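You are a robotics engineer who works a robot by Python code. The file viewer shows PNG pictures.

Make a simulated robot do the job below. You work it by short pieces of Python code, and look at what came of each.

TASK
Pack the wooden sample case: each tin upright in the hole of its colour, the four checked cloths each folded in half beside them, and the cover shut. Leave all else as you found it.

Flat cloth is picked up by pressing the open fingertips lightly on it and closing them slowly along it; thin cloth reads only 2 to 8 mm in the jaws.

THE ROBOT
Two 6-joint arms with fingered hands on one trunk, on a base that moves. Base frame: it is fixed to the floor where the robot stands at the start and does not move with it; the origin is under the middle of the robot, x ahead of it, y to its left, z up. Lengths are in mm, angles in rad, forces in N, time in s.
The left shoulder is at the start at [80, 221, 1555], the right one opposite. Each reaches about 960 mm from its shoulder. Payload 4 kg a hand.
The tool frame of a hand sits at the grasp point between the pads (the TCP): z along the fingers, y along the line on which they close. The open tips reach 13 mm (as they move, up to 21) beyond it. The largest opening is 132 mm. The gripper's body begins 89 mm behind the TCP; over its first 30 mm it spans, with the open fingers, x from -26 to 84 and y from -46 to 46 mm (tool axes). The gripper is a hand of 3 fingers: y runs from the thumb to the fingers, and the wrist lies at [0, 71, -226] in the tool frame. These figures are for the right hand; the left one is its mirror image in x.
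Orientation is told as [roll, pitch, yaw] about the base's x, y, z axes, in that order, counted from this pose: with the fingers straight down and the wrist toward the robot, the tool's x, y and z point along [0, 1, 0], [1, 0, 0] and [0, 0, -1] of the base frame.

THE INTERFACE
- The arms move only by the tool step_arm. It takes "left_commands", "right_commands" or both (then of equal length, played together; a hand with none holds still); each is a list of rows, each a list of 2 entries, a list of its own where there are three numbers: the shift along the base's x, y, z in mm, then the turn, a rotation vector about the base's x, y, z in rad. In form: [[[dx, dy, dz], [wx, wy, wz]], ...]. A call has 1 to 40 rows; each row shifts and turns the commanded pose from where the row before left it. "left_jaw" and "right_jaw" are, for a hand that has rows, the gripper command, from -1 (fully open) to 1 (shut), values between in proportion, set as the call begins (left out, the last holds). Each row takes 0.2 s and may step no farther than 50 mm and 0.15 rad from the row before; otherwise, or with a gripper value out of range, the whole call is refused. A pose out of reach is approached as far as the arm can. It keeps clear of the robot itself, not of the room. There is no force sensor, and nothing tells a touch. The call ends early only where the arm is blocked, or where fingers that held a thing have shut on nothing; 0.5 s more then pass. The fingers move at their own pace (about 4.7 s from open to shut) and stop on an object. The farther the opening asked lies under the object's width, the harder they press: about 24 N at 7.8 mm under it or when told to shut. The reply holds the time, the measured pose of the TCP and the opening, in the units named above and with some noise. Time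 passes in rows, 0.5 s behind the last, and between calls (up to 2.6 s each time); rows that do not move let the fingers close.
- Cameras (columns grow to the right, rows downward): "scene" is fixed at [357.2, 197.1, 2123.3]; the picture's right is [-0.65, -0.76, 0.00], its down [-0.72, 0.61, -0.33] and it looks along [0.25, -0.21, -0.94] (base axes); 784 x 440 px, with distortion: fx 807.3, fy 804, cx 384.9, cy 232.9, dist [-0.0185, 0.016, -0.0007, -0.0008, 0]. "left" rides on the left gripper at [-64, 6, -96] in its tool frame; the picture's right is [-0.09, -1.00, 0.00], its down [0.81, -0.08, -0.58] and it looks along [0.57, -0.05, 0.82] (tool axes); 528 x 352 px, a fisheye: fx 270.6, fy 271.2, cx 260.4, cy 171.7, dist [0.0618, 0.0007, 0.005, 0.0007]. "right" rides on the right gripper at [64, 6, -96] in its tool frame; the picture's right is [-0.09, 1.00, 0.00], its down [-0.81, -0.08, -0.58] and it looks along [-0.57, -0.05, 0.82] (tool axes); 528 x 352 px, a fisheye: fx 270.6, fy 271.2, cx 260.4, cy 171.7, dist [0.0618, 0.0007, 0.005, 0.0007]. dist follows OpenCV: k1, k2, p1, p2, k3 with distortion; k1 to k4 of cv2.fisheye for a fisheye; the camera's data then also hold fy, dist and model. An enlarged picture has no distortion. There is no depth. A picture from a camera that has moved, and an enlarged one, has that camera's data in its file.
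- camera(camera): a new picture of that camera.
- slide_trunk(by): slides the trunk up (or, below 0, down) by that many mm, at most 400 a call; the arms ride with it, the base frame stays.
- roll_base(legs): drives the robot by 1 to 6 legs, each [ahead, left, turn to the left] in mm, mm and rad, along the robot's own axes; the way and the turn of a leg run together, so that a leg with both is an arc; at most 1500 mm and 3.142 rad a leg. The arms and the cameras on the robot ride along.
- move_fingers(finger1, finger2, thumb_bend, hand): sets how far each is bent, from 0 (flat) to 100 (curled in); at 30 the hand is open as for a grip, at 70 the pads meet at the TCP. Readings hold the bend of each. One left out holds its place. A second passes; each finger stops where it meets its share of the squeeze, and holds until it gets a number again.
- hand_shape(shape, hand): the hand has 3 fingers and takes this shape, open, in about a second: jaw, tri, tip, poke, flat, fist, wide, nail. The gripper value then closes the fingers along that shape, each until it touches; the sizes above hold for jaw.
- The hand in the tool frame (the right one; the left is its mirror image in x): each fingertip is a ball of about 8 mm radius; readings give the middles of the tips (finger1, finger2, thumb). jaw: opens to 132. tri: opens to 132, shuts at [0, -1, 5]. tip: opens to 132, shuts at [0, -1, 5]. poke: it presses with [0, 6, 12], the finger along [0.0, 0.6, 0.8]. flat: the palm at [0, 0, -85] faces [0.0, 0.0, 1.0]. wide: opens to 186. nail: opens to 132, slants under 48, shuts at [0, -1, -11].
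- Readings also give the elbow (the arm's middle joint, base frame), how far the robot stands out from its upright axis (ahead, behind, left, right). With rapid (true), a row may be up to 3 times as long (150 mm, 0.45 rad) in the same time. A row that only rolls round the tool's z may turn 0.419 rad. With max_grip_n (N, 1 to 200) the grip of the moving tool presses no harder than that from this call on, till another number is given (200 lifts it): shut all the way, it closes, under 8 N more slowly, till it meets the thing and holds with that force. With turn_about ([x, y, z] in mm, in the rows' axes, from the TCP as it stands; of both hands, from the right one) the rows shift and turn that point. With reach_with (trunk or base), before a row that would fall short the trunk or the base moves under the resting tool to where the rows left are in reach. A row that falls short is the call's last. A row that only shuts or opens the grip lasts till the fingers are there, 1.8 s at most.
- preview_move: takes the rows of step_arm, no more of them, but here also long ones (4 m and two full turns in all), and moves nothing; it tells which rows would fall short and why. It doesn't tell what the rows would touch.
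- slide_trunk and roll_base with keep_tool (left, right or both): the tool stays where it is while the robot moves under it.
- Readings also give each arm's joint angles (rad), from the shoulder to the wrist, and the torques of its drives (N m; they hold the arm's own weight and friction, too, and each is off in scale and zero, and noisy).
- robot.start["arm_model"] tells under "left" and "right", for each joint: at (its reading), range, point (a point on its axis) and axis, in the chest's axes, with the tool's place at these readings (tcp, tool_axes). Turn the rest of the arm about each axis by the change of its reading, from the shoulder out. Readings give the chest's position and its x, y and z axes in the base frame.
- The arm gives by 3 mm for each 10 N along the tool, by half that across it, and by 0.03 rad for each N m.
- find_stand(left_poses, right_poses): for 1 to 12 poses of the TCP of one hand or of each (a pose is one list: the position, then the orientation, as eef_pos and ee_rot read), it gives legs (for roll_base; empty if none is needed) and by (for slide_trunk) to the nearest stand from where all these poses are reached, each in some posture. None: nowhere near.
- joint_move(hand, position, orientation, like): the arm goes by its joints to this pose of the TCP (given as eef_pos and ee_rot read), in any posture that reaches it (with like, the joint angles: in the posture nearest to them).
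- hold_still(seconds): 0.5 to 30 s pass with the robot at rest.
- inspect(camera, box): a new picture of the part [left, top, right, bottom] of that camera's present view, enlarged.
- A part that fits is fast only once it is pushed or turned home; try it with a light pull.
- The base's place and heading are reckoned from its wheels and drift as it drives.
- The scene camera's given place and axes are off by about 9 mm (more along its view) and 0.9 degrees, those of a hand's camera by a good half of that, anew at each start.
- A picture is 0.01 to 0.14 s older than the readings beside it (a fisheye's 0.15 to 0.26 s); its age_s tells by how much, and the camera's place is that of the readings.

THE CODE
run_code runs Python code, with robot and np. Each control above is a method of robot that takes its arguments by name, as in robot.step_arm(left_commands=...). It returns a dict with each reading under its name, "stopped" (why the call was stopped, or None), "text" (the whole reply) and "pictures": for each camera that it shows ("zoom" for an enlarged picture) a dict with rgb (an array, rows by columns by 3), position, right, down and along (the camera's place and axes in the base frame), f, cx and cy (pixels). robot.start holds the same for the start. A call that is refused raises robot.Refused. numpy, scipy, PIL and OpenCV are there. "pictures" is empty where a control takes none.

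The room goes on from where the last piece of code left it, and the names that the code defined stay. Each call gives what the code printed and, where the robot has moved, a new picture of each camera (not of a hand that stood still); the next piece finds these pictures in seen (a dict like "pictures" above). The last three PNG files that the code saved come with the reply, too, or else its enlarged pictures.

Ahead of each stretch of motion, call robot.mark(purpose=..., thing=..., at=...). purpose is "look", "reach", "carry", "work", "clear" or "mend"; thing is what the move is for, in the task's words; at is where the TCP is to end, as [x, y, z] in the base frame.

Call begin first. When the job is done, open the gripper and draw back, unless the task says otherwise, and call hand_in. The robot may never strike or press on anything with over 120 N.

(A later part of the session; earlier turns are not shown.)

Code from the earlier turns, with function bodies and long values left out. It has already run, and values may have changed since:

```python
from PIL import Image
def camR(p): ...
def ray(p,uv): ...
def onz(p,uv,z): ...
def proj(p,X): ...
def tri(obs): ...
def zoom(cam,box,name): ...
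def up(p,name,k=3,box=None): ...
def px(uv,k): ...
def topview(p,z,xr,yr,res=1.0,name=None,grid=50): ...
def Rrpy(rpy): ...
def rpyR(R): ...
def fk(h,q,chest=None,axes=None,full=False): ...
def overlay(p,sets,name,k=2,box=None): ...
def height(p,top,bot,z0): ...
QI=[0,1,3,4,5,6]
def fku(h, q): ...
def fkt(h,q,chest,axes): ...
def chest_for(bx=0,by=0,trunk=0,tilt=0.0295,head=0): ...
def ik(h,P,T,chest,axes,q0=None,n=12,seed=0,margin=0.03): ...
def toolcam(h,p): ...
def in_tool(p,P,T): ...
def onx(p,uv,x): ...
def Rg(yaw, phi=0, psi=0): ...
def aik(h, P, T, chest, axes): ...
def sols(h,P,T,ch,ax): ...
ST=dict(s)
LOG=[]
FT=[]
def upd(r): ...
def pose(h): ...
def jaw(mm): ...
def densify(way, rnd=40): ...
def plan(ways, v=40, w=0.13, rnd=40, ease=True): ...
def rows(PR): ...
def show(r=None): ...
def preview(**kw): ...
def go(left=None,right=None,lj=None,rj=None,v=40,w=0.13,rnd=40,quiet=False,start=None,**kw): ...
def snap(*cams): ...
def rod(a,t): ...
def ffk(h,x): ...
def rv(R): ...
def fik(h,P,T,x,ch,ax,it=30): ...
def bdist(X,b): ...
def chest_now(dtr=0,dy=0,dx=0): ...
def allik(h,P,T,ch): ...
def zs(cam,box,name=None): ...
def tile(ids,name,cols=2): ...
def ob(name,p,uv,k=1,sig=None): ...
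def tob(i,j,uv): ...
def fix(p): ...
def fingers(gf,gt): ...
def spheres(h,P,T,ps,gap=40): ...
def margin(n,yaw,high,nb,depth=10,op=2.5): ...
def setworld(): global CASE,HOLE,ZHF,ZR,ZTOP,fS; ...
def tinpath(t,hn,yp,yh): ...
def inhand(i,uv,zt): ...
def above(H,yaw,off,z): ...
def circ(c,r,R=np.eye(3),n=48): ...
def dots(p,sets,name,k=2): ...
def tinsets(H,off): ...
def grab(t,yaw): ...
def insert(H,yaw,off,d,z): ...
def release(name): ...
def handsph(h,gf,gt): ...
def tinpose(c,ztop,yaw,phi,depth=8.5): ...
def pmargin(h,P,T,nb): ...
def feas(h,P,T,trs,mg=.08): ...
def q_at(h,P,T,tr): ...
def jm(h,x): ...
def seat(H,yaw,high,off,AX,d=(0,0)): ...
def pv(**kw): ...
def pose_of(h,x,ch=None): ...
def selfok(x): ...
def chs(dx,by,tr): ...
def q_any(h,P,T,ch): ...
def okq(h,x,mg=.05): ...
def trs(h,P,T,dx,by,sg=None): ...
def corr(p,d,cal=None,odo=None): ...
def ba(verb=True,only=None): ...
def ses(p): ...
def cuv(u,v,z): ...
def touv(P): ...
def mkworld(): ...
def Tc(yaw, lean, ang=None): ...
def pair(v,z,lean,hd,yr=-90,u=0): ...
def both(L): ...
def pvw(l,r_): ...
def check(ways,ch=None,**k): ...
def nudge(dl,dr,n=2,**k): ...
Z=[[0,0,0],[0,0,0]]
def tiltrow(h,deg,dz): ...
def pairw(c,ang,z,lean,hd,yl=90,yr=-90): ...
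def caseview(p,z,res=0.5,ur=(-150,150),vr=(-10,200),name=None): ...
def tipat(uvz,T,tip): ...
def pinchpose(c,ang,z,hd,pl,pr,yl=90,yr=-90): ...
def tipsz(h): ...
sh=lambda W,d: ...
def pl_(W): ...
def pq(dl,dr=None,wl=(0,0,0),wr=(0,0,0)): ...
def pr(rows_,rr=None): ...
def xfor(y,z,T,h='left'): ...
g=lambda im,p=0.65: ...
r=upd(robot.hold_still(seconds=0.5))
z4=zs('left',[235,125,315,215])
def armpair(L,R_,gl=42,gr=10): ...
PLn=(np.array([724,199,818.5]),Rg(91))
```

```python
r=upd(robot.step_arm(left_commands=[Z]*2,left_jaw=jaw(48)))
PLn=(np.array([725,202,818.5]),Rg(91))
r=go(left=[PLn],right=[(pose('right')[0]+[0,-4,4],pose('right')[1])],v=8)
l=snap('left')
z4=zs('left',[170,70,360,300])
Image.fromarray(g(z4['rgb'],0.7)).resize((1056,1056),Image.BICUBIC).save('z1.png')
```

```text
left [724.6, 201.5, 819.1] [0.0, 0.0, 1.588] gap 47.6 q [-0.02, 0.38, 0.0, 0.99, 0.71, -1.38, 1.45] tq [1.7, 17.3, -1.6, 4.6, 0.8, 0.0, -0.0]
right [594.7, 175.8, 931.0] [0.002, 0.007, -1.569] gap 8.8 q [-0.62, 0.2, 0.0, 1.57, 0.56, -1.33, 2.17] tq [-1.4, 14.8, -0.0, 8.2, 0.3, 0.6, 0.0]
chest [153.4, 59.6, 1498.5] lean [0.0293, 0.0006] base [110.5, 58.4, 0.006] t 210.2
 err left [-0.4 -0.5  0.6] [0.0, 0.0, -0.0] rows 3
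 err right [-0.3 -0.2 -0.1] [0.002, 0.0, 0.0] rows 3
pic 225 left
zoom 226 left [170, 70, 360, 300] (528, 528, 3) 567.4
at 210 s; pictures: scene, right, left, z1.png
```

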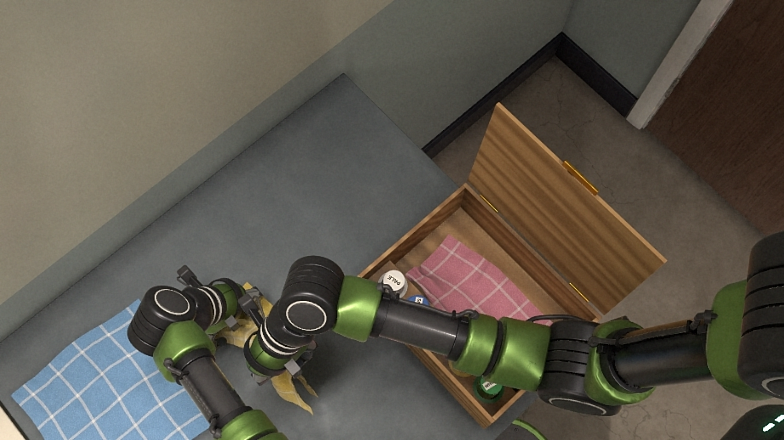

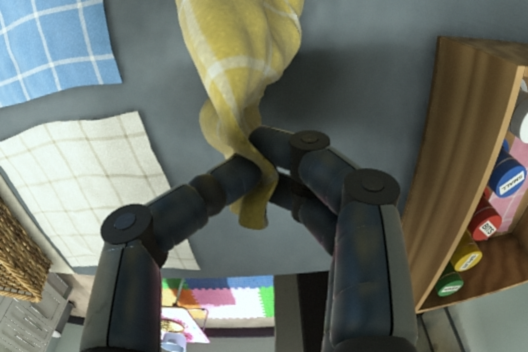

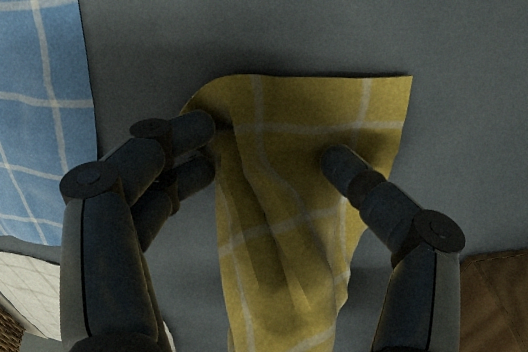

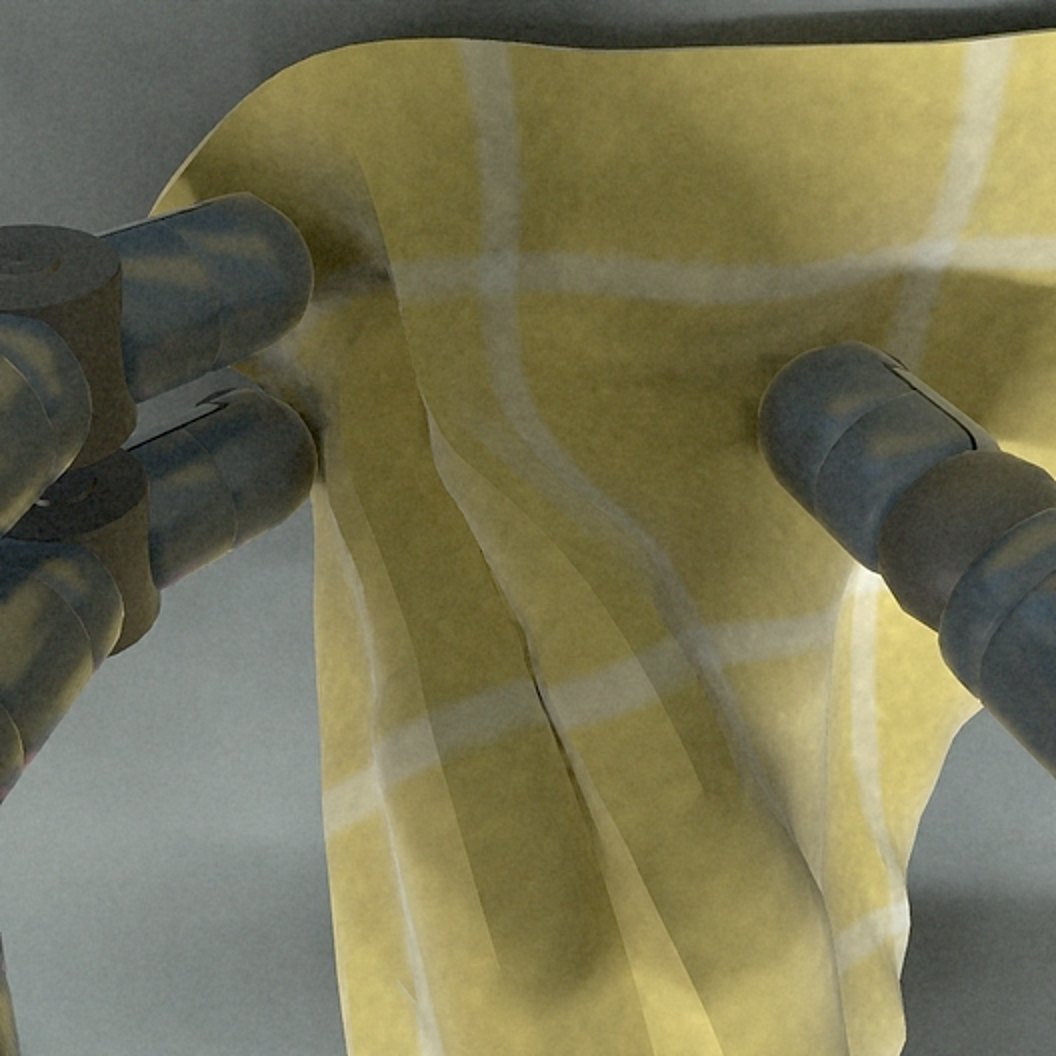

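```python
topview(fix(LOG[225]),808,(640,820),(90,280),res=0.25,name='t.png',grid=25)
print(np.array(ST['left_fingertips'])@pose('left')[1].T+pose('left')[0])
```

```text
[[736.24 234.11 813.7 ]
 [712.35 233.39 814.1 ]
 [725.16 168.9  815.2 ]]
at 210 s; pictures: t.png
```

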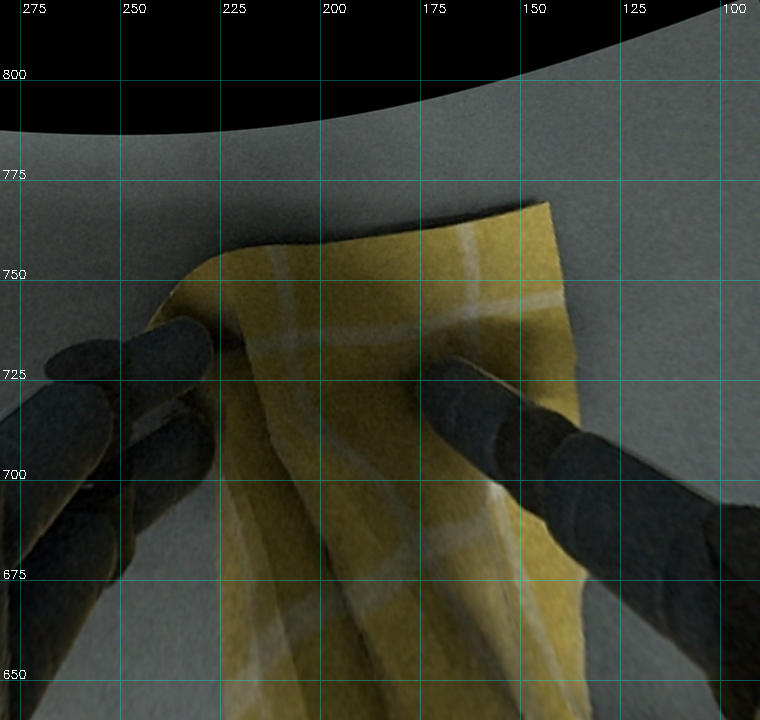

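```python
def tipw(P,T,tip): return (np.array(P,float)-T@np.array(tip,float),T)
fg=[0,20,5]; Tl=Tc(90,9,0); Tr=Rg(-90)
LA=[(np.array([728,200,846.]),Rg(91)),tipw((740,158,828),Tl,fg)]
RA=[(np.array([593,170,915.]),Tr),(np.array([586,150,890.]),Tr)]
LB=tipw((740,158,806.5),Tl,fg); LC=tipw((745,45,806.5),Tl,fg); RC=(np.array([584,118,878.]),Tr)
check({'left':[pose('left')]+LA+[LB,LC],'right':[pose('right')]+RA+[RA[-1],RC]},gap=24)
for a,b in zip(LA+[LB,LC],RA+[RA[-1],RC]): print(armpair(a,b,24))
print(pvw(LA+[LB,LC],RA+[RA[-1],RC]))
```

```text
left n 7 ikerr 0.0 margin(j,row) (0.52, 3, 7) step 0.14 end [-0.28, 0.61, 0.55, 0.95, -1.09, 1.4] {'table': (-5, 18, 5)}
right n 7 ikerr 0.1 margin(j,row) (0.69, 5, 1) step 0.04 end [-0.52, 0.1, 1.55, 0.61, -1.28, 2.02] {}
arm-arm 17 at row 7
   REACH left 890
[(13, 16, 26), (15, 16, 36), (8, 15, 38), (9, 15, 42), (8, 13, 43)]
[(13, 16, 31), (15, 16, 40), (14, 16, 47), (12, 16, 49), (8, 13, 50)]
[(13, 16, 35), (8, 15, 46), (12, 16, 47), (8, 13, 48), (15, 16, 51)]
[(8, 13, 17), (8, 12, 24), (7, 13, 25), (9, 13, 26), (10, 16, 26)]
left hand would fall short: row 4 (row 4: the arm is stretched; short by 104.0 mm and 0.0 rad; the last pose is in reach with the trunk moved by -250.0 mm; with reach_with the robot looks for a place from which the rows
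at 210 s; pictures: scene
```

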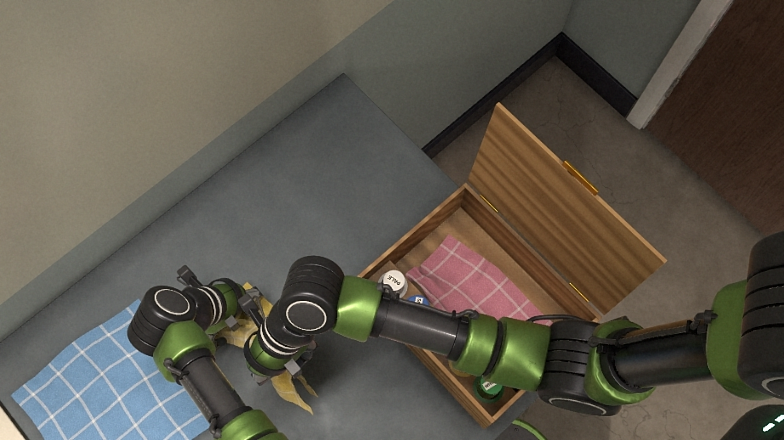

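```python
def qs(h,P,T,dtr=0): return fik(h,P,T,np.array(ST[h+'_joint angles'])[QI],*chest_now(dtr))[0]
def aa(L,R_,dtr=0,gl=24,gr=10):
    ch=chest_now(dtr); S={}
    for h,(P,T),gp in(('left',L,gl),('right',R_,gr)):
        x,e,ps=fik(h,P,T,np.array(ST[h+'_joint angles'])[QI],*ch); S[h]=spheres(h,P,T,ps,gp)
    a,b=S['left'],S['right']; D=np.linalg.norm(a[:,None,:3]-b[None,:,:3],axis=2)-a[:,None,3]-b[None,:,3]
    return round(D.min()),tuple(int(k) for k in np.unravel_index(D.argmin(),D.shape))
for dtr in (0,-50):
  for lean in (9,18):
    for xe,xr in ((745,584),(715,555),(695,535)):
        T=Tc(90,lean,0); LC=tipw((xe,50,806.5),T,fg); LB=tipw((740,158,806.5),T,fg)
        print(dtr,lean,xe,'q4',qs('left',*LB,dtr)[2].round(2),qs('left',*LC,dtr)[2].round(2),aa(LB,(np.array([586,150,890.]),Tr),dtr),aa(LC,(np.array([xr,112,875.]),Tr),dtr))
```

```text
0 9 745 q4 0.78 0.57 (35, (13, 16)) (24, (8, 13))
0 9 715 q4 0.78 0.82 (35, (13, 16)) (18, (8, 13))
0 9 695 q4 0.78 0.93 (35, (13, 16)) (16, (8, 13))
0 18 745 q4 0.67 0.48 (50, (13, 16)) (29, (13, 16))
0 18 715 q4 0.67 0.77 (50, (13, 16)) (28, (13, 16))
0 18 695 q4 0.67 0.89 (50, (13, 16)) (28, (13, 16))
-50 9 745 q4 1.04 0.9 (31, (8, 15)) (9, (8, 13))
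-50 9 715 q4 1.04 1.07 (31, (8, 15)) (8, (8, 13))
-50 9 695 q4 1.04 1.16 (31, (8, 15)) (8, (8, 13))
-50 18 745 q4 0.97 0.87 (50, (8, 15)) (26, (8, 15))
-50 18 715 q4 0.97 1.04 (50, (8, 15)) (21, (8, 15))
-50 18 695 q4 0.97 1.13 (50, (8, 15)) (20, (8, 15))
at 210 s; pictures: none, as the robot has not moved
```

```python
robot.mark(purpose='mend',thing='yellow checked cloth (pull its far end open)',at=[725.,35.,815.])
Tl=Tc(90,18,0)
LA=[(np.array([726,200,850.]),Rg(91)),tipw((737,160,876),Tl,fg)]
RA=[(np.array([594,174,925.]),Tr),(np.array([587,155,895.]),Tr)]
check({'left':[pose('left')]+LA,'right':[pose('right')]+RA},gap=30)
print(pvw(LA,RA))
r=go(left=LA,right=RA,lj=24,v=16,rnd=15)
r=upd(robot.slide_trunk(by=-50,keep_tool='right')); show(r)
l=snap('left')
Image.fromarray(g(l['rgb'],0.7)).resize((1056,704),Image.BICUBIC).save('z1.png')
topview(fix(l),808,(620,820),(80,280),res=0.25,name='t.png',grid=25)
print(np.array(ST['left_fingertips'])@pose('left')[1].T+pose('left')[0])
```

```text
left n 5 ikerr 0.0 margin(j,row) (0.5, 5, 5) step 0.11 end [-0.0, 0.39, 1.08, 1.02, -1.5, 1.47] {'table': (3, 18, 0)}
right n 5 ikerr 0.1 margin(j,row) (0.68, 5, 1) step 0.02 end [-0.59, 0.15, 1.53, 0.58, -1.27, 2.1] {}
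arm-arm 18 at row 0
every row is in reach
left [734.2, 154.0, 878.9] [0.005, 0.25, 1.571] gap 24.8 q [-0.0, 0.39, 0.0, 1.09, 0.95, -1.5, 1.48] tq [0.7, 17.1, -1.6, 5.1, 1.1, -0.1, -0.2]
right [588.5, 158.9, 901.3] [0.0, -0.003, -1.571] gap 8.8 q [-0.6, 0.16, 0.0, 1.53, 0.57, -1.29, 2.11] tq [-3.5, 13.2, 0.1, 7.5, 0.2, 0.7, -0.1]
chest [153.5, 59.4, 1498.5] lean [0.0294, 0.0005] base [110.5, 58.4, 0.006] t 212.1
STOPPED stopped in row 7 (left hand): the held thing left the tool; the commanded pose is now the measured one
 err left [-2.8 11.5 -8. ] [0.064, 0.005, -0.001] rows 8
 err right [1.5 3.9 6.3] [-0.003, 0.0, -0.0] rows 8
left [732.9, 153.9, 828.5] [0.005, 0.251, 1.569] gap 25.0 q [-0.0, 0.39, 0.0, 1.09, 0.95, -1.5, 1.48] tq [1.8, 17.2, -1.9, 5.6, 1.1, -0.2, -0.1]
right [588.8, 157.5, 903.4] [0.0, -0.005, -1.569] gap 8.8 q [-0.6, 0.18, 0.0, 1.67, 0.55, -1.41, 2.19] tq [-2.8, 13.7, 0.5, 6.6, 0.3, 0.7, 0.2]
chest [151.9, 59.5, 1449.0] lean [0.0292, 0.0006] base [110.5, 58.4, 0.006] t 213.9
pic 227 left
[[744.31 172.15 819.22]
 [720.51 172.41 818.87]
 [732.24 132.64 830.13]]
at 214 s; pictures: scene, right, left, z1.png, t.png
```

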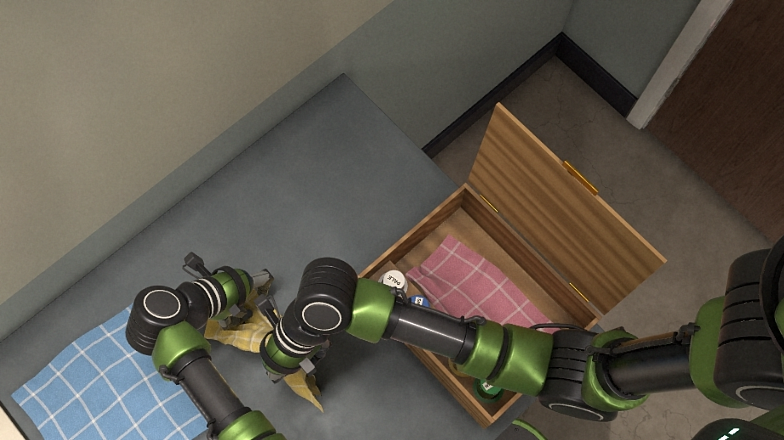

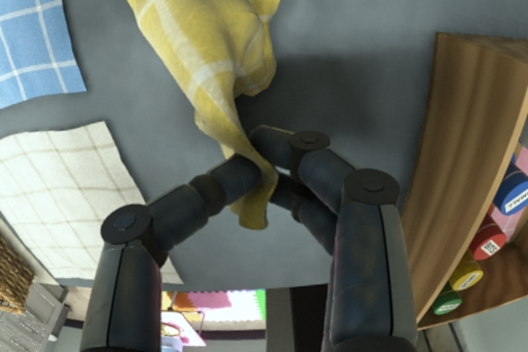

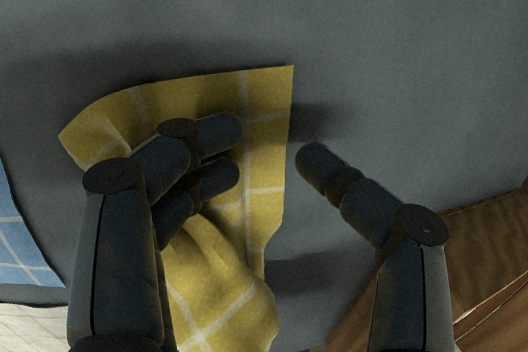

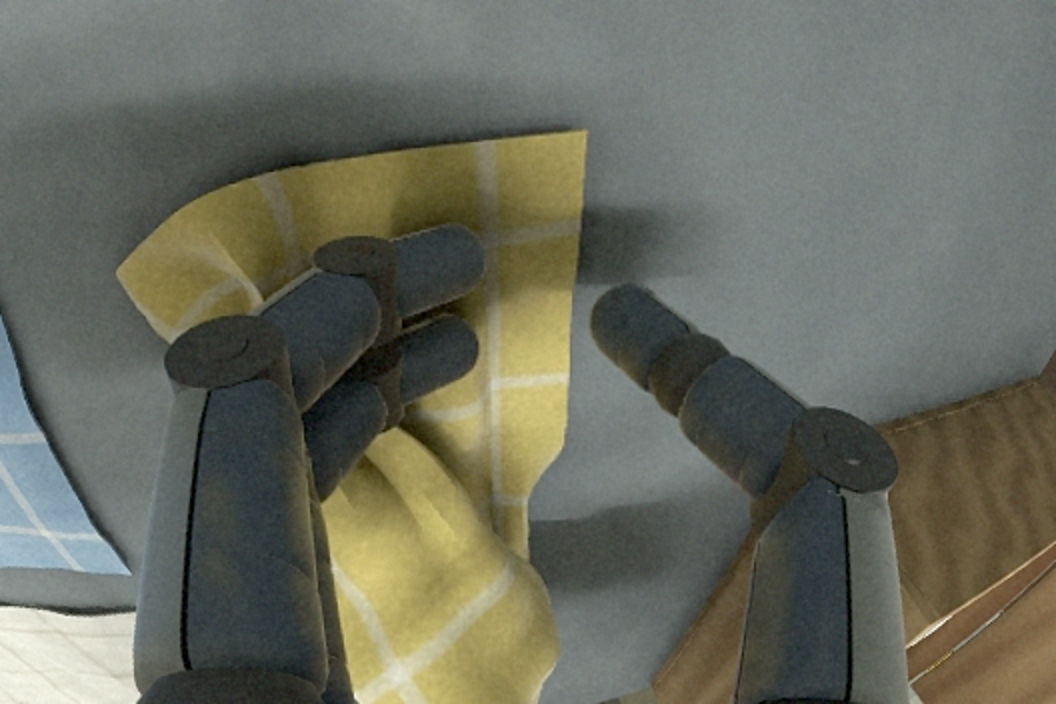

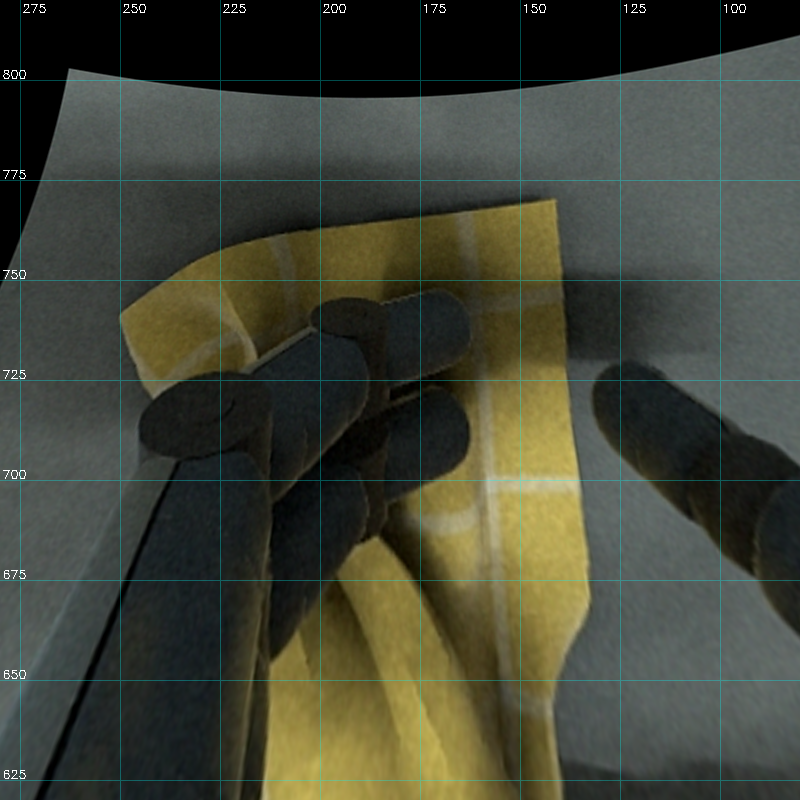

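```python
Tl=Tc(90,17,0)
LB0=tipw((738,157,815),Tl,fg); LB=tipw((738,156,806.5),Tl,fg); LC=tipw((735,55,806.5),Tl,fg)
RB=(np.array([586,152,895.]),Tr); RC=(np.array([578,120,878.]),Tr)
check({'left':[pose('left'),LB0,LB,LC],'right':[pose('right'),RB,RB,RC]},gap=24)
t=pvw([LB0,LB,LC],[RB,RB,RC]); print(t)
if t.startswith('every'):
    r=go(left=[LB0,LB],right=[RB,RB],v=8,rnd=3)
    r=go(left=[LC],right=[RC],v=12,start={'left':LB,'right':RB})
s,l,r=snap('scene','left','right')
Image.fromarray(g(np.hstack([l['rgb'],r['rgb']]),0.8)).resize((1584,528)).save('h.png')
z3=zs('scene',[190,240,350,400],'z3.png')
topview(fix(l),808,(560,820),(0,300),res=0.35,name='t.png',grid=50)
```

```text
left n 5 ikerr 0.0 margin(j,row) (0.53, 5, 1) step 0.06 end [-0.21, 0.45, 0.94, 1.02, -1.28, 1.51] {'table': (-5, 18, 2)}
right n 5 ikerr 0.1 margin(j,row) (0.61, 5, 1) step 0.02 end [-0.53, 0.09, 1.7, 0.58, -1.4, 2.11] {}
arm-arm 16 at row 5
every row is in reach
left [738.7, 139.6, 818.8] [0.005, 0.295, 1.578] gap 25.4 q [-0.02, 0.42, 0.0, 0.99, 1.0, -1.45, 1.43] tq [-1.3, 11.9, -1.1, 2.0, 0.7, -0.8, 0.4]
right [585.2, 152.5, 894.5] [0.002, 0.002, -1.571] gap 8.8 q [-0.59, 0.15, 0.0, 1.67, 0.56, -1.39, 2.17] tq [-2.4, 13.8, 0.3, 7.7, 0.2, 0.6, 0.2]
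chest [151.5, 59.8, 1449.1] lean [0.029, 0.0008] base [110.5, 58.5, 0.006] t 215.3
 err left [0.7 1.3 1.7] [0.002, 0.005, 0.006] rows 4
 err right [-0.8  0.5 -0.5] [0.002, -0.002, -0.0] rows 4
left [731.7, 121.4, 817.5] [0.04, 0.222, 1.59] gap 24.2 q [-0.08, 0.42, 0.0, 1.01, 0.93, -1.43, 1.52] tq [-8.3, -1.9, -1.5, -7.0, 1.6, -1.6, 0.6]
right [583.6, 140.7, 889.7] [0.002, 0.002, -1.571] gap 8.8 q [-0.56, 0.13, 0.0, 1.68, 0.57, -1.4, 2.15] tq [-2.5, 14.1, 0.2, 7.7, 0.1, 0.7, 0.3]
chest [150.0, 60.6, 1448.8] lean [0.0278, 0.0013] base [110.6, 58.6, 0.008] t 216.8
STOPPED stopped in row 6 (left hand): the arm was blocked; the commanded pose is now the measured one
 err left [-3.3 84.1  0.4] [0.074, 0.039, 0.009] rows 10
 err right [ 5.6 20.7 11.7] [0.002, -0.002, -0.0] rows 10
pic 228 scene
pic 229 left
pic 230 right
zoom 231 scene [190, 240, 350, 400] (443, 784, 3) 2222.5
at 217 s; pictures: scene, right, left, h.png, z3.png, t.png
```

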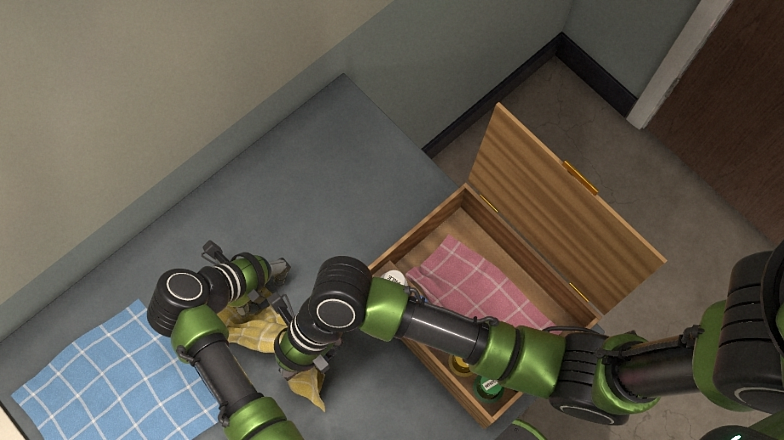

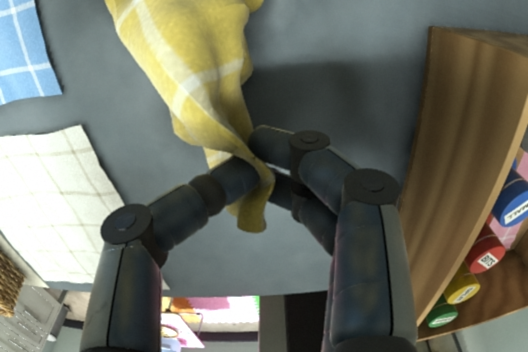

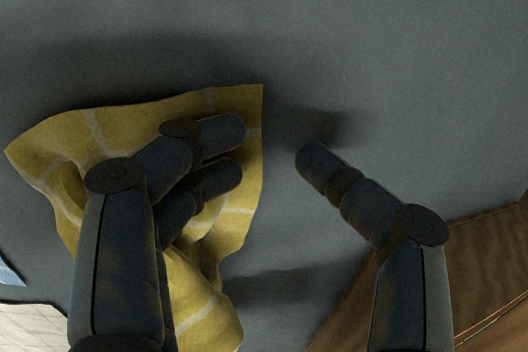

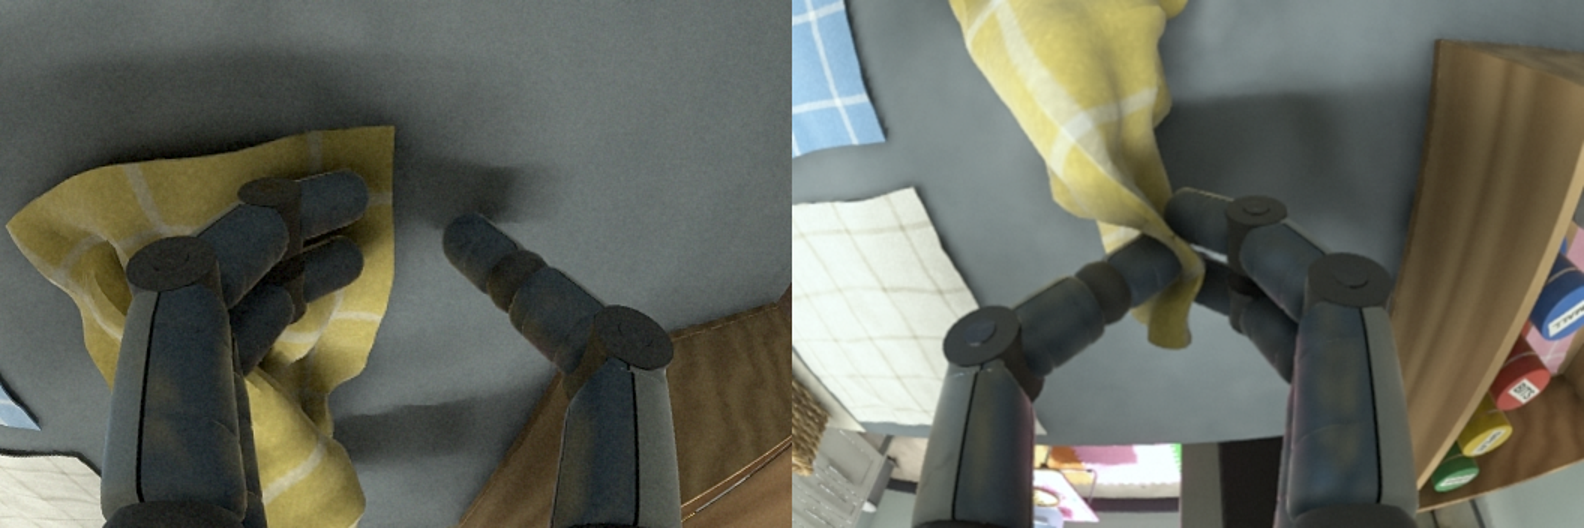

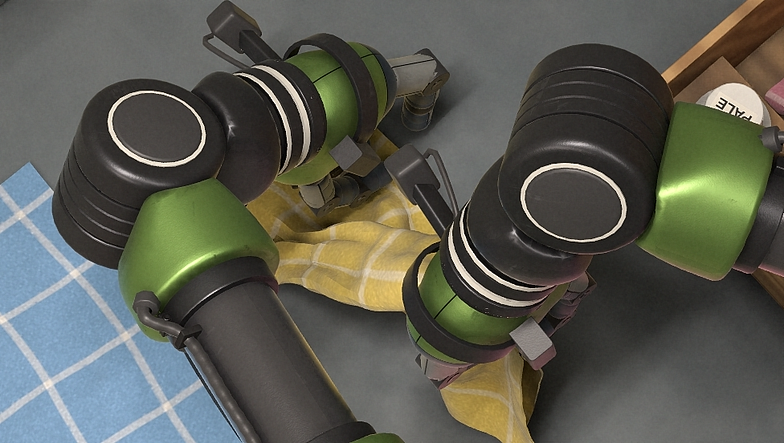

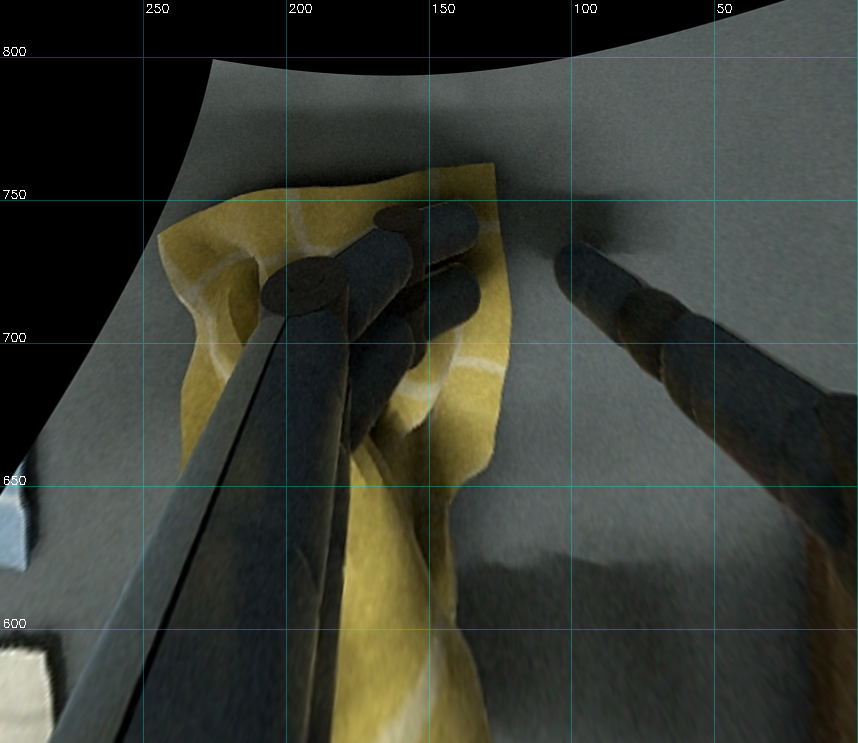

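```python
Tl=Tc(90,3,0)
LB0=tipw((733,143,818),Tl,fg); LB=tipw((733,143,808.5),Tl,fg); LC=tipw((725,55,808.5),Tl,fg)
for rb,rc in [((575,135,865),(560,112,850)),((570,130,855),(555,105,845))]:
    RB=(np.array(rb,float),Tr); RC=(np.array(rc,float),Tr)
    print(qs('left',*LC).round(2),aa(LB,RB),aa(LC,RC))
RB=(np.array([572,132,858.]),Tr); RC=(np.array([556,108,848.]),Tr)
check({'left':[pose('left'),LB0,LB,LC],'right':[pose('right'),RB,RB,RC]},gap=24)
print(pvw([LB0,LB,LC],[RB,RB,RC]))
r=go(left=[(pose('left')[0]+[0,0,10],pose('left')[1])],v=10)
```

```text
[-0.31  0.45  1.01  0.74 -1.26  1.71] (28, (13, 16)) (14, (8, 13))
[-0.31  0.45  1.01  0.74 -1.26  1.71] (35, (13, 16)) (24, (8, 13))
left n 5 ikerr 0.0 margin(j,row) (0.59, 5, 1) step 0.12 end [-0.31, 0.45, 1.01, 0.74, -1.26, 1.71] {'table': (-3, 19, 0)}
right n 5 ikerr 0.1 margin(j,row) (0.63, 5, 1) step 0.04 end [-0.53, 0.02, 1.69, 0.59, -1.33, 2.06] {'wallL': (39, 38, 5), 'table': (32, 18, 5)}
arm-arm 20 at row 5
every row is in reach
left [734.9, 116.3, 828.6] [0.026, 0.257, 1.59] gap 24.4 q [-0.08, 0.41, 0.0, 1.05, 0.96, -1.44, 1.53] tq [1.2, 17.7, -1.4, 4.9, 1.1, 0.1, -0.1]
right [583.7, 141.6, 890.9] [0.002, 0.002, -1.569] gap 8.8 q [-0.57, 0.13, 0.0, 1.69, 0.57, -1.4, 2.15] tq [-3.6, 12.4, -0.8, 7.8, 0.0, 0.7, 0.1]
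chest [152.0, 59.8, 1449.0] lean [0.0293, 0.0005] base [110.6, 58.8, 0.008] t 219.1
 err left [ 3.2 -5.1  1.1] [-0.035, -0.014, 0.003] rows 3
at 219 s; pictures: scene, left
```

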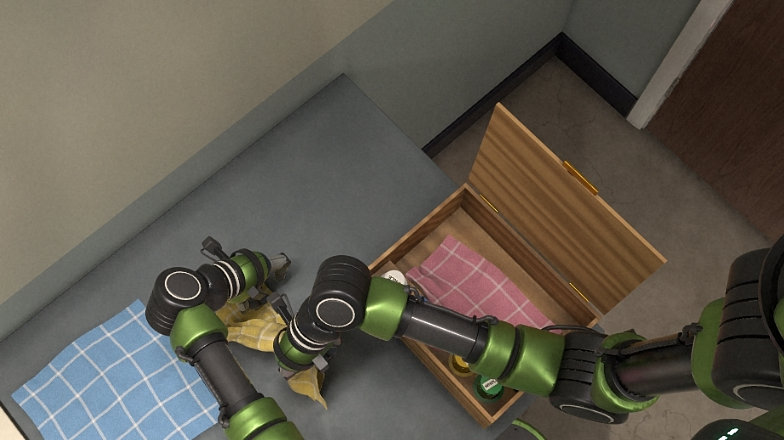

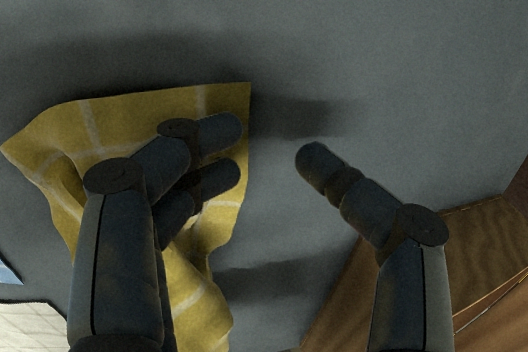

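```python
LB0=tipw((734,142,818),Tl,fg); LB=tipw((734,142,808.7),Tl,fg)
r=go(left=[LB0,LB],right=[RB,RB],v=10,rnd=3)
tq0=17.5
LM=tipw((731,112,808.7),Tl,fg); RM=(np.array([567,124,854.]),Tr)
r=go(left=[LM],right=[RM],v=8,start={'left':LB,'right':RB})
l=snap('left')
topview(fix(l),808,(560,820),(0,300),res=0.35,name='t.png',grid=50)
z3=zs('scene',[190,240,350,400],'z3.png')
```

```text
left [735.2, 122.0, 816.0] [0.003, 0.047, 1.571] gap 24.4 q [-0.15, 0.41, 0.0, 1.08, 0.75, -1.39, 1.61] tq [0.7, 16.7, -1.4, 4.4, 0.7, -0.2, -0.1]
right [571.5, 132.0, 857.7] [0.002, 0.002, -1.569] gap 8.8 q [-0.56, 0.09, 0.0, 1.65, 0.58, -1.33, 2.1] tq [-2.5, 12.2, 0.5, 7.6, 0.1, 0.7, 0.3]
chest [152.0, 59.6, 1449.0] lean [0.0293, 0.0004] base [110.6, 58.8, 0.008] t 220.7
 err left [ 1.2 -0.3  1.3] [0.005, 0.003, 0.0] rows 6
 err right [-0.5  0.  -0.3] [0.002, -0.002, 0.002] rows 6
left [725.8, 97.2, 814.0] [0.018, 0.01, 1.571] gap 21.8 q [-0.22, 0.42, 0.0, 1.07, 0.7, -1.36, 1.67] tq [-2.4, 10.0, -1.5, -0.9, 1.6, 0.8, -0.4]
right [566.6, 122.8, 853.0] [0.004, 0.002, -1.571] gap 8.8 q [-0.55, 0.06, 0.0, 1.66, 0.59, -1.33, 2.08] tq [-2.0, 12.2, 0.4, 7.1, 0.2, 0.4, 0.2]
chest [149.0, 61.0, 1448.8] lean [0.0273, 0.0015] base [110.3, 58.7, 0.008] t 223.2
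 err left [-5.2  4.9 -0.7] [0.042, 0.018, -0.0] rows 5
 err right [-0.4 -1.2 -1. ] [0.002, -0.004, -0.0] rows 5
pic 232 left
zoom 233 scene [190, 240, 350, 400] (443, 784, 3) 2222.5
at 223 s; pictures: scene, right, left, t.png, z3.png
```

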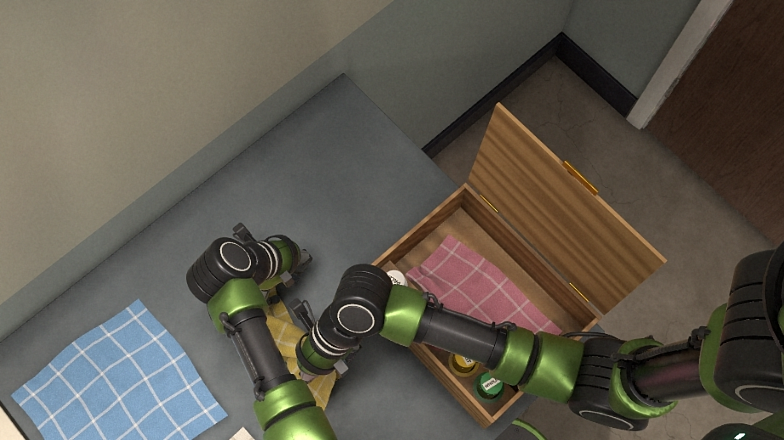

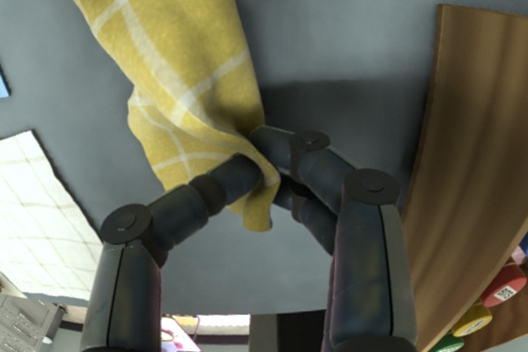

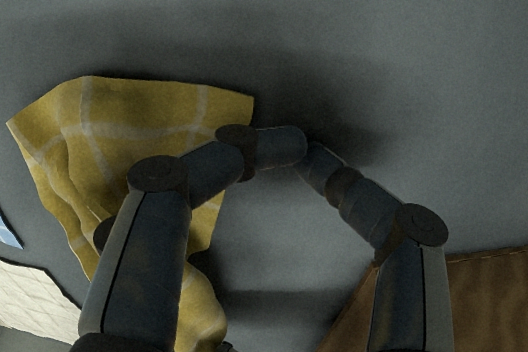

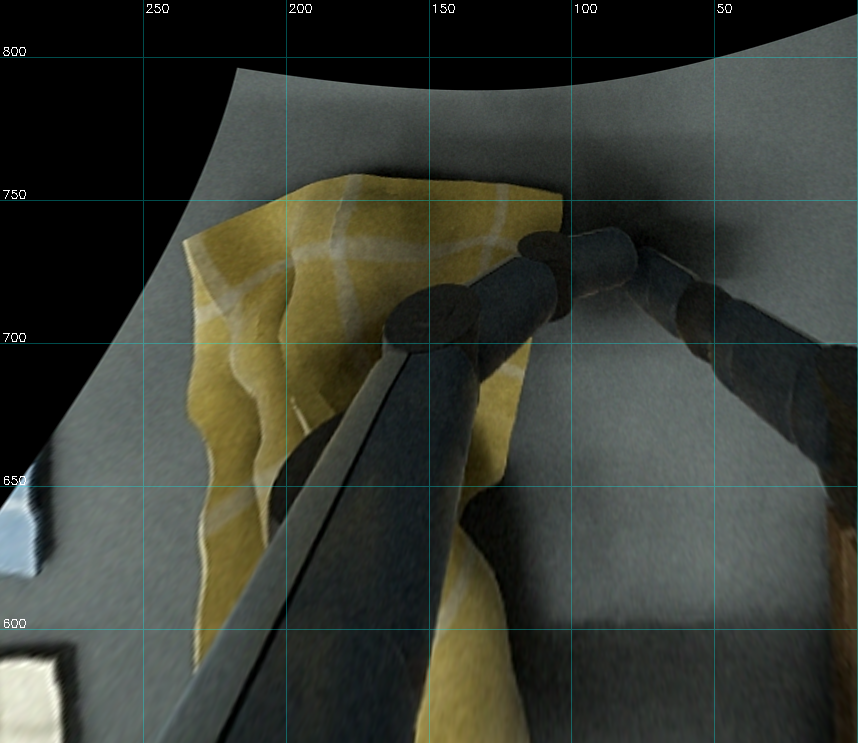

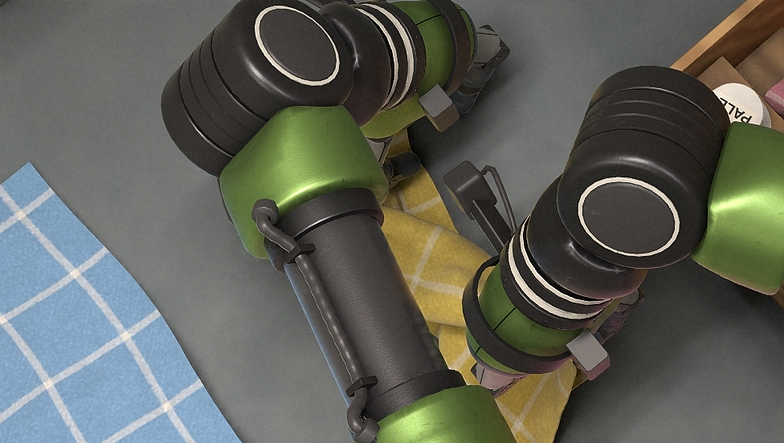

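```python
print(ST['left_fingertips'],ST['left_bend']); print(np.array(ST['left_fingertips'])@pose('left')[1].T+pose('left')[0])
z4=zs('left',[0,60,230,330])
Image.fromarray(g(z4['rgb'],0.7)).resize((1056,1056),Image.BICUBIC).save('z1.png')
r=snap('right'); Image.fromarray(r['rgb']).resize((1056,704),Image.BICUBIC).save('z2.png')
```

```text
[[-12.6, -6.2, -3.0], [12.3, 26.6, 5.4], [0.6, -20.2, 4.0]] [78.0, 59.0, 63.0]
[[738.45  91.03 816.83]
 [713.4  123.74 808.56]
 [725.13  76.96 810.21]]
zoom 234 left [0, 60, 230, 330] (528, 528, 3) 355.4
pic 235 right
at 223 s; pictures: z1.png, z2.png
```

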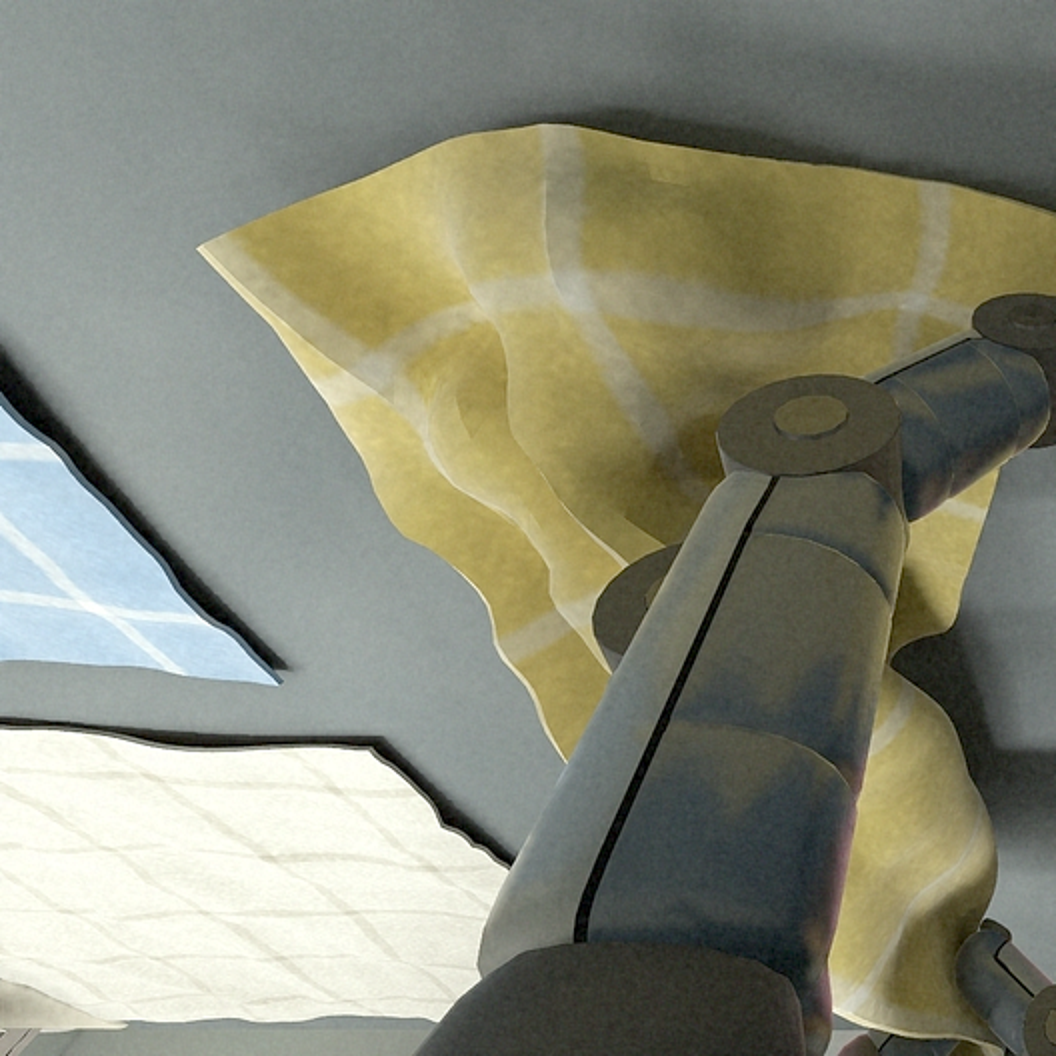

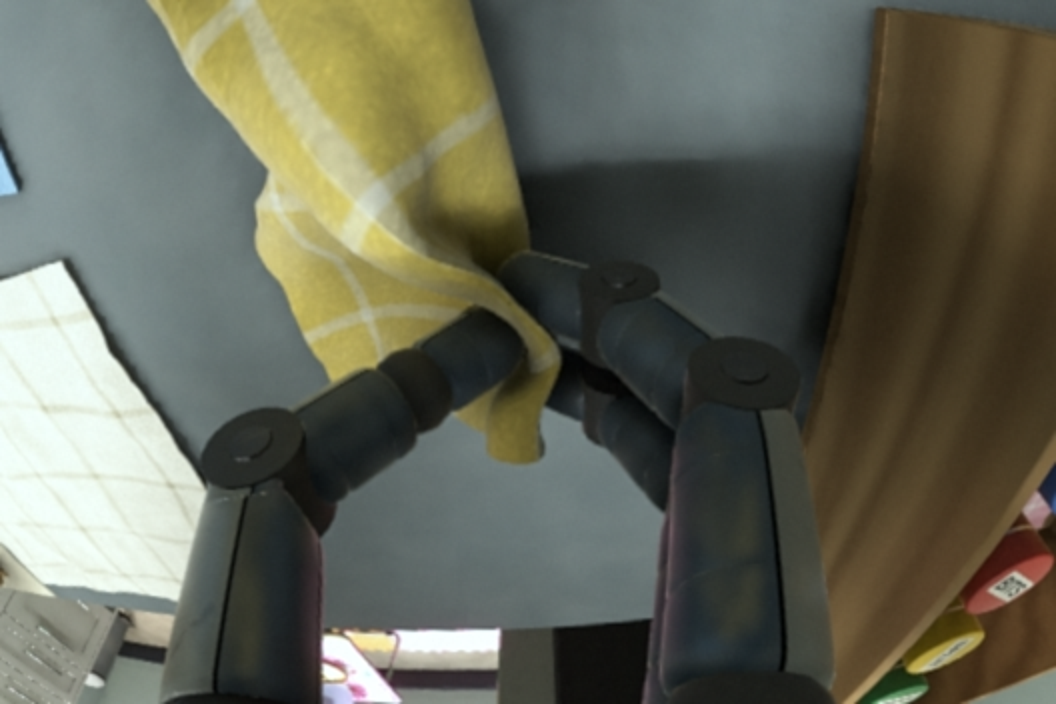

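```python
f2=[12.3,25,5.4]; Tl2=Tc(90,6,0)
L1=tipw((716,112,810.0),Tl2,f2); L2=tipw((716,84,810.0),Tl2,f2)
R2=(np.array([560,114,852.]),Tr)
print(pvw([L1,L2],[RM,R2]),aa(L2,R2))
r=go(left=[L1,L2],right=[RM,R2],v=7,rnd=3,start={'left':LM,'right':RM})
print(ST['left_fingertips'],ST['left_bend']); print(np.array(ST['left_fingertips'])@pose('left')[1].T+pose('left')[0])
l=snap('left')
topview(fix(l),808,(560,820),(0,300),res=0.35,name='t.png',grid=50)
```

```text
every row is in reach (31, (8, 13))
left [725.8, 67.1, 817.2] [0.007, 0.07, 1.573] gap 28.3 q [-0.25, 0.42, 0.0, 1.05, 0.76, -1.32, 1.67] tq [-7.9, 3.4, -2.4, -4.4, 3.0, -1.6, 0.8]
right [559.6, 113.8, 851.8] [0.004, 0.002, -1.569] gap 8.8 q [-0.53, 0.03, 0.0, 1.68, 0.59, -1.34, 2.07] tq [-1.7, 11.7, 0.0, 7.2, 0.3, 0.7, -0.0]
chest [149.5, 61.6, 1449.4] lean [0.0274, 0.0017] base [110.6, 59.0, 0.008] t 225.3
 err left [-2.5  7.4 -0.8] [0.035, 0.007, 0.002] rows 6
 err right [-0.4 -0.2 -0.2] [0.002, -0.004, 0.002] rows 6
[[-11.8, 28.4, 6.8], [12.2, 20.0, 5.3], [0.0, -20.9, 3.9]] [57.0, 63.0, 62.0]
[[737.49  94.97 808.35]
 [713.52  86.66 810.6 ]
 [725.82  45.98 814.77]]
pic 236 left
at 225 s; pictures: scene, right, left, t.png
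```

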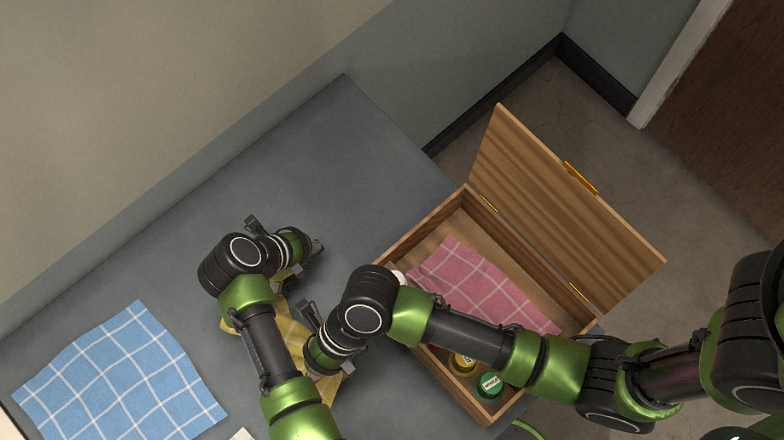

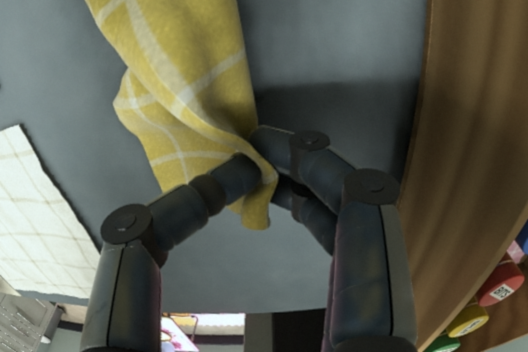

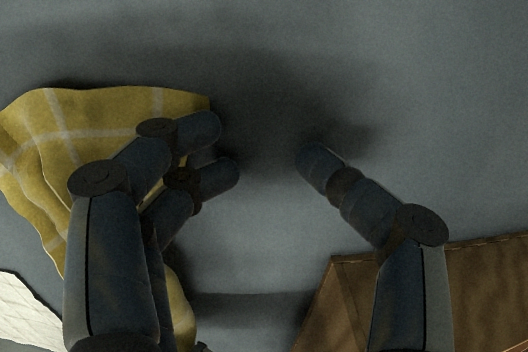

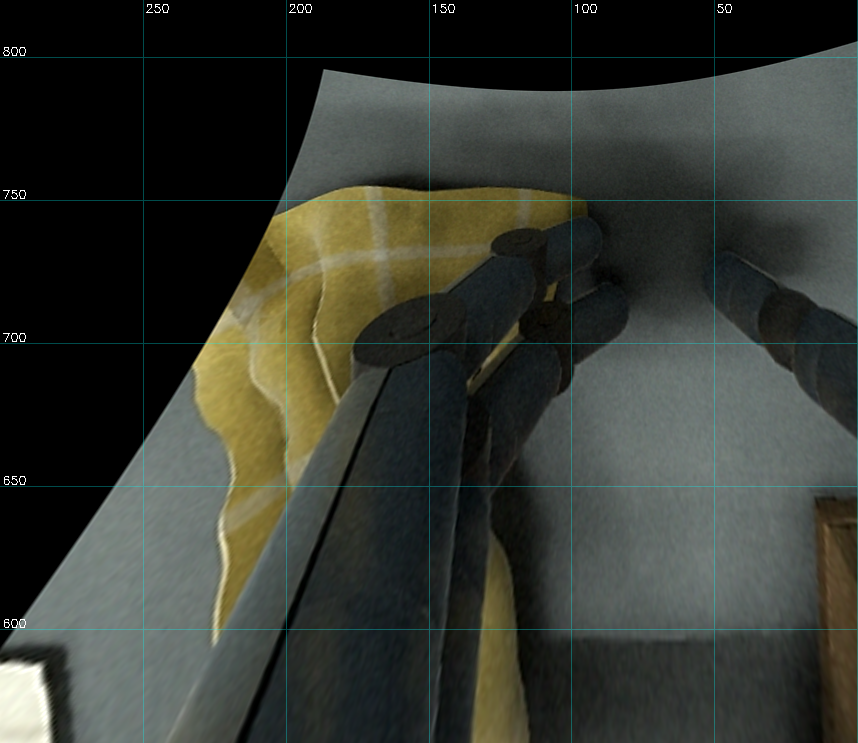

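```python
robot.mark(purpose='mend',thing='yellow checked cloth (pinch the far end anew)',at=[715.,190.,815.])
P,T=pose('left')
r=go(left=[(P+[0,0,18],T),(np.array([722,110,870.]),Rg(90)),(np.array([718,185,885.]),Rg(90))],lj=70,v=22,rnd=15,start={'left':L2})
s,l,r=snap('scene','left','right')
z4=zs('left',[150,60,380,300])
Image.fromarray(g(z4['rgb'],0.75)).resize((1056,1056),Image.BICUBIC).save('z1.png')
topview(fix(l),810,(520,800),(40,300),res=0.33,name='t.png',grid=50)
```

```text
left [718.2, 184.3, 885.0] [-0.002, -0.005, 1.571] gap 69.4 q [-0.06, 0.32, 0.0, 1.43, 0.69, -1.65, 1.7] tq [0.8, 15.6, -1.4, 5.5, 0.8, 0.2, -0.1]
right [560.7, 112.4, 851.6] [0.002, 0.002, -1.569] gap 8.8 q [-0.53, 0.03, 0.0, 1.69, 0.59, -1.34, 2.07] tq [-2.2, 11.9, 0.5, 7.2, 0.2, 0.6, 0.0]
chest [151.7, 59.7, 1449.0] lean [0.0291, 0.0005] base [110.6, 58.8, 0.008] t 228.3
 err left [ 0.2 -0.7  0. ] [0.005, -0.002, 0.0] rows 8
pic 237 scene
pic 238 left
pic 239 right
zoom 240 left [150, 60, 380, 300] (528, 528, 3) 532.1
at 228 s; pictures: scene, left, z1.png, t.png
```

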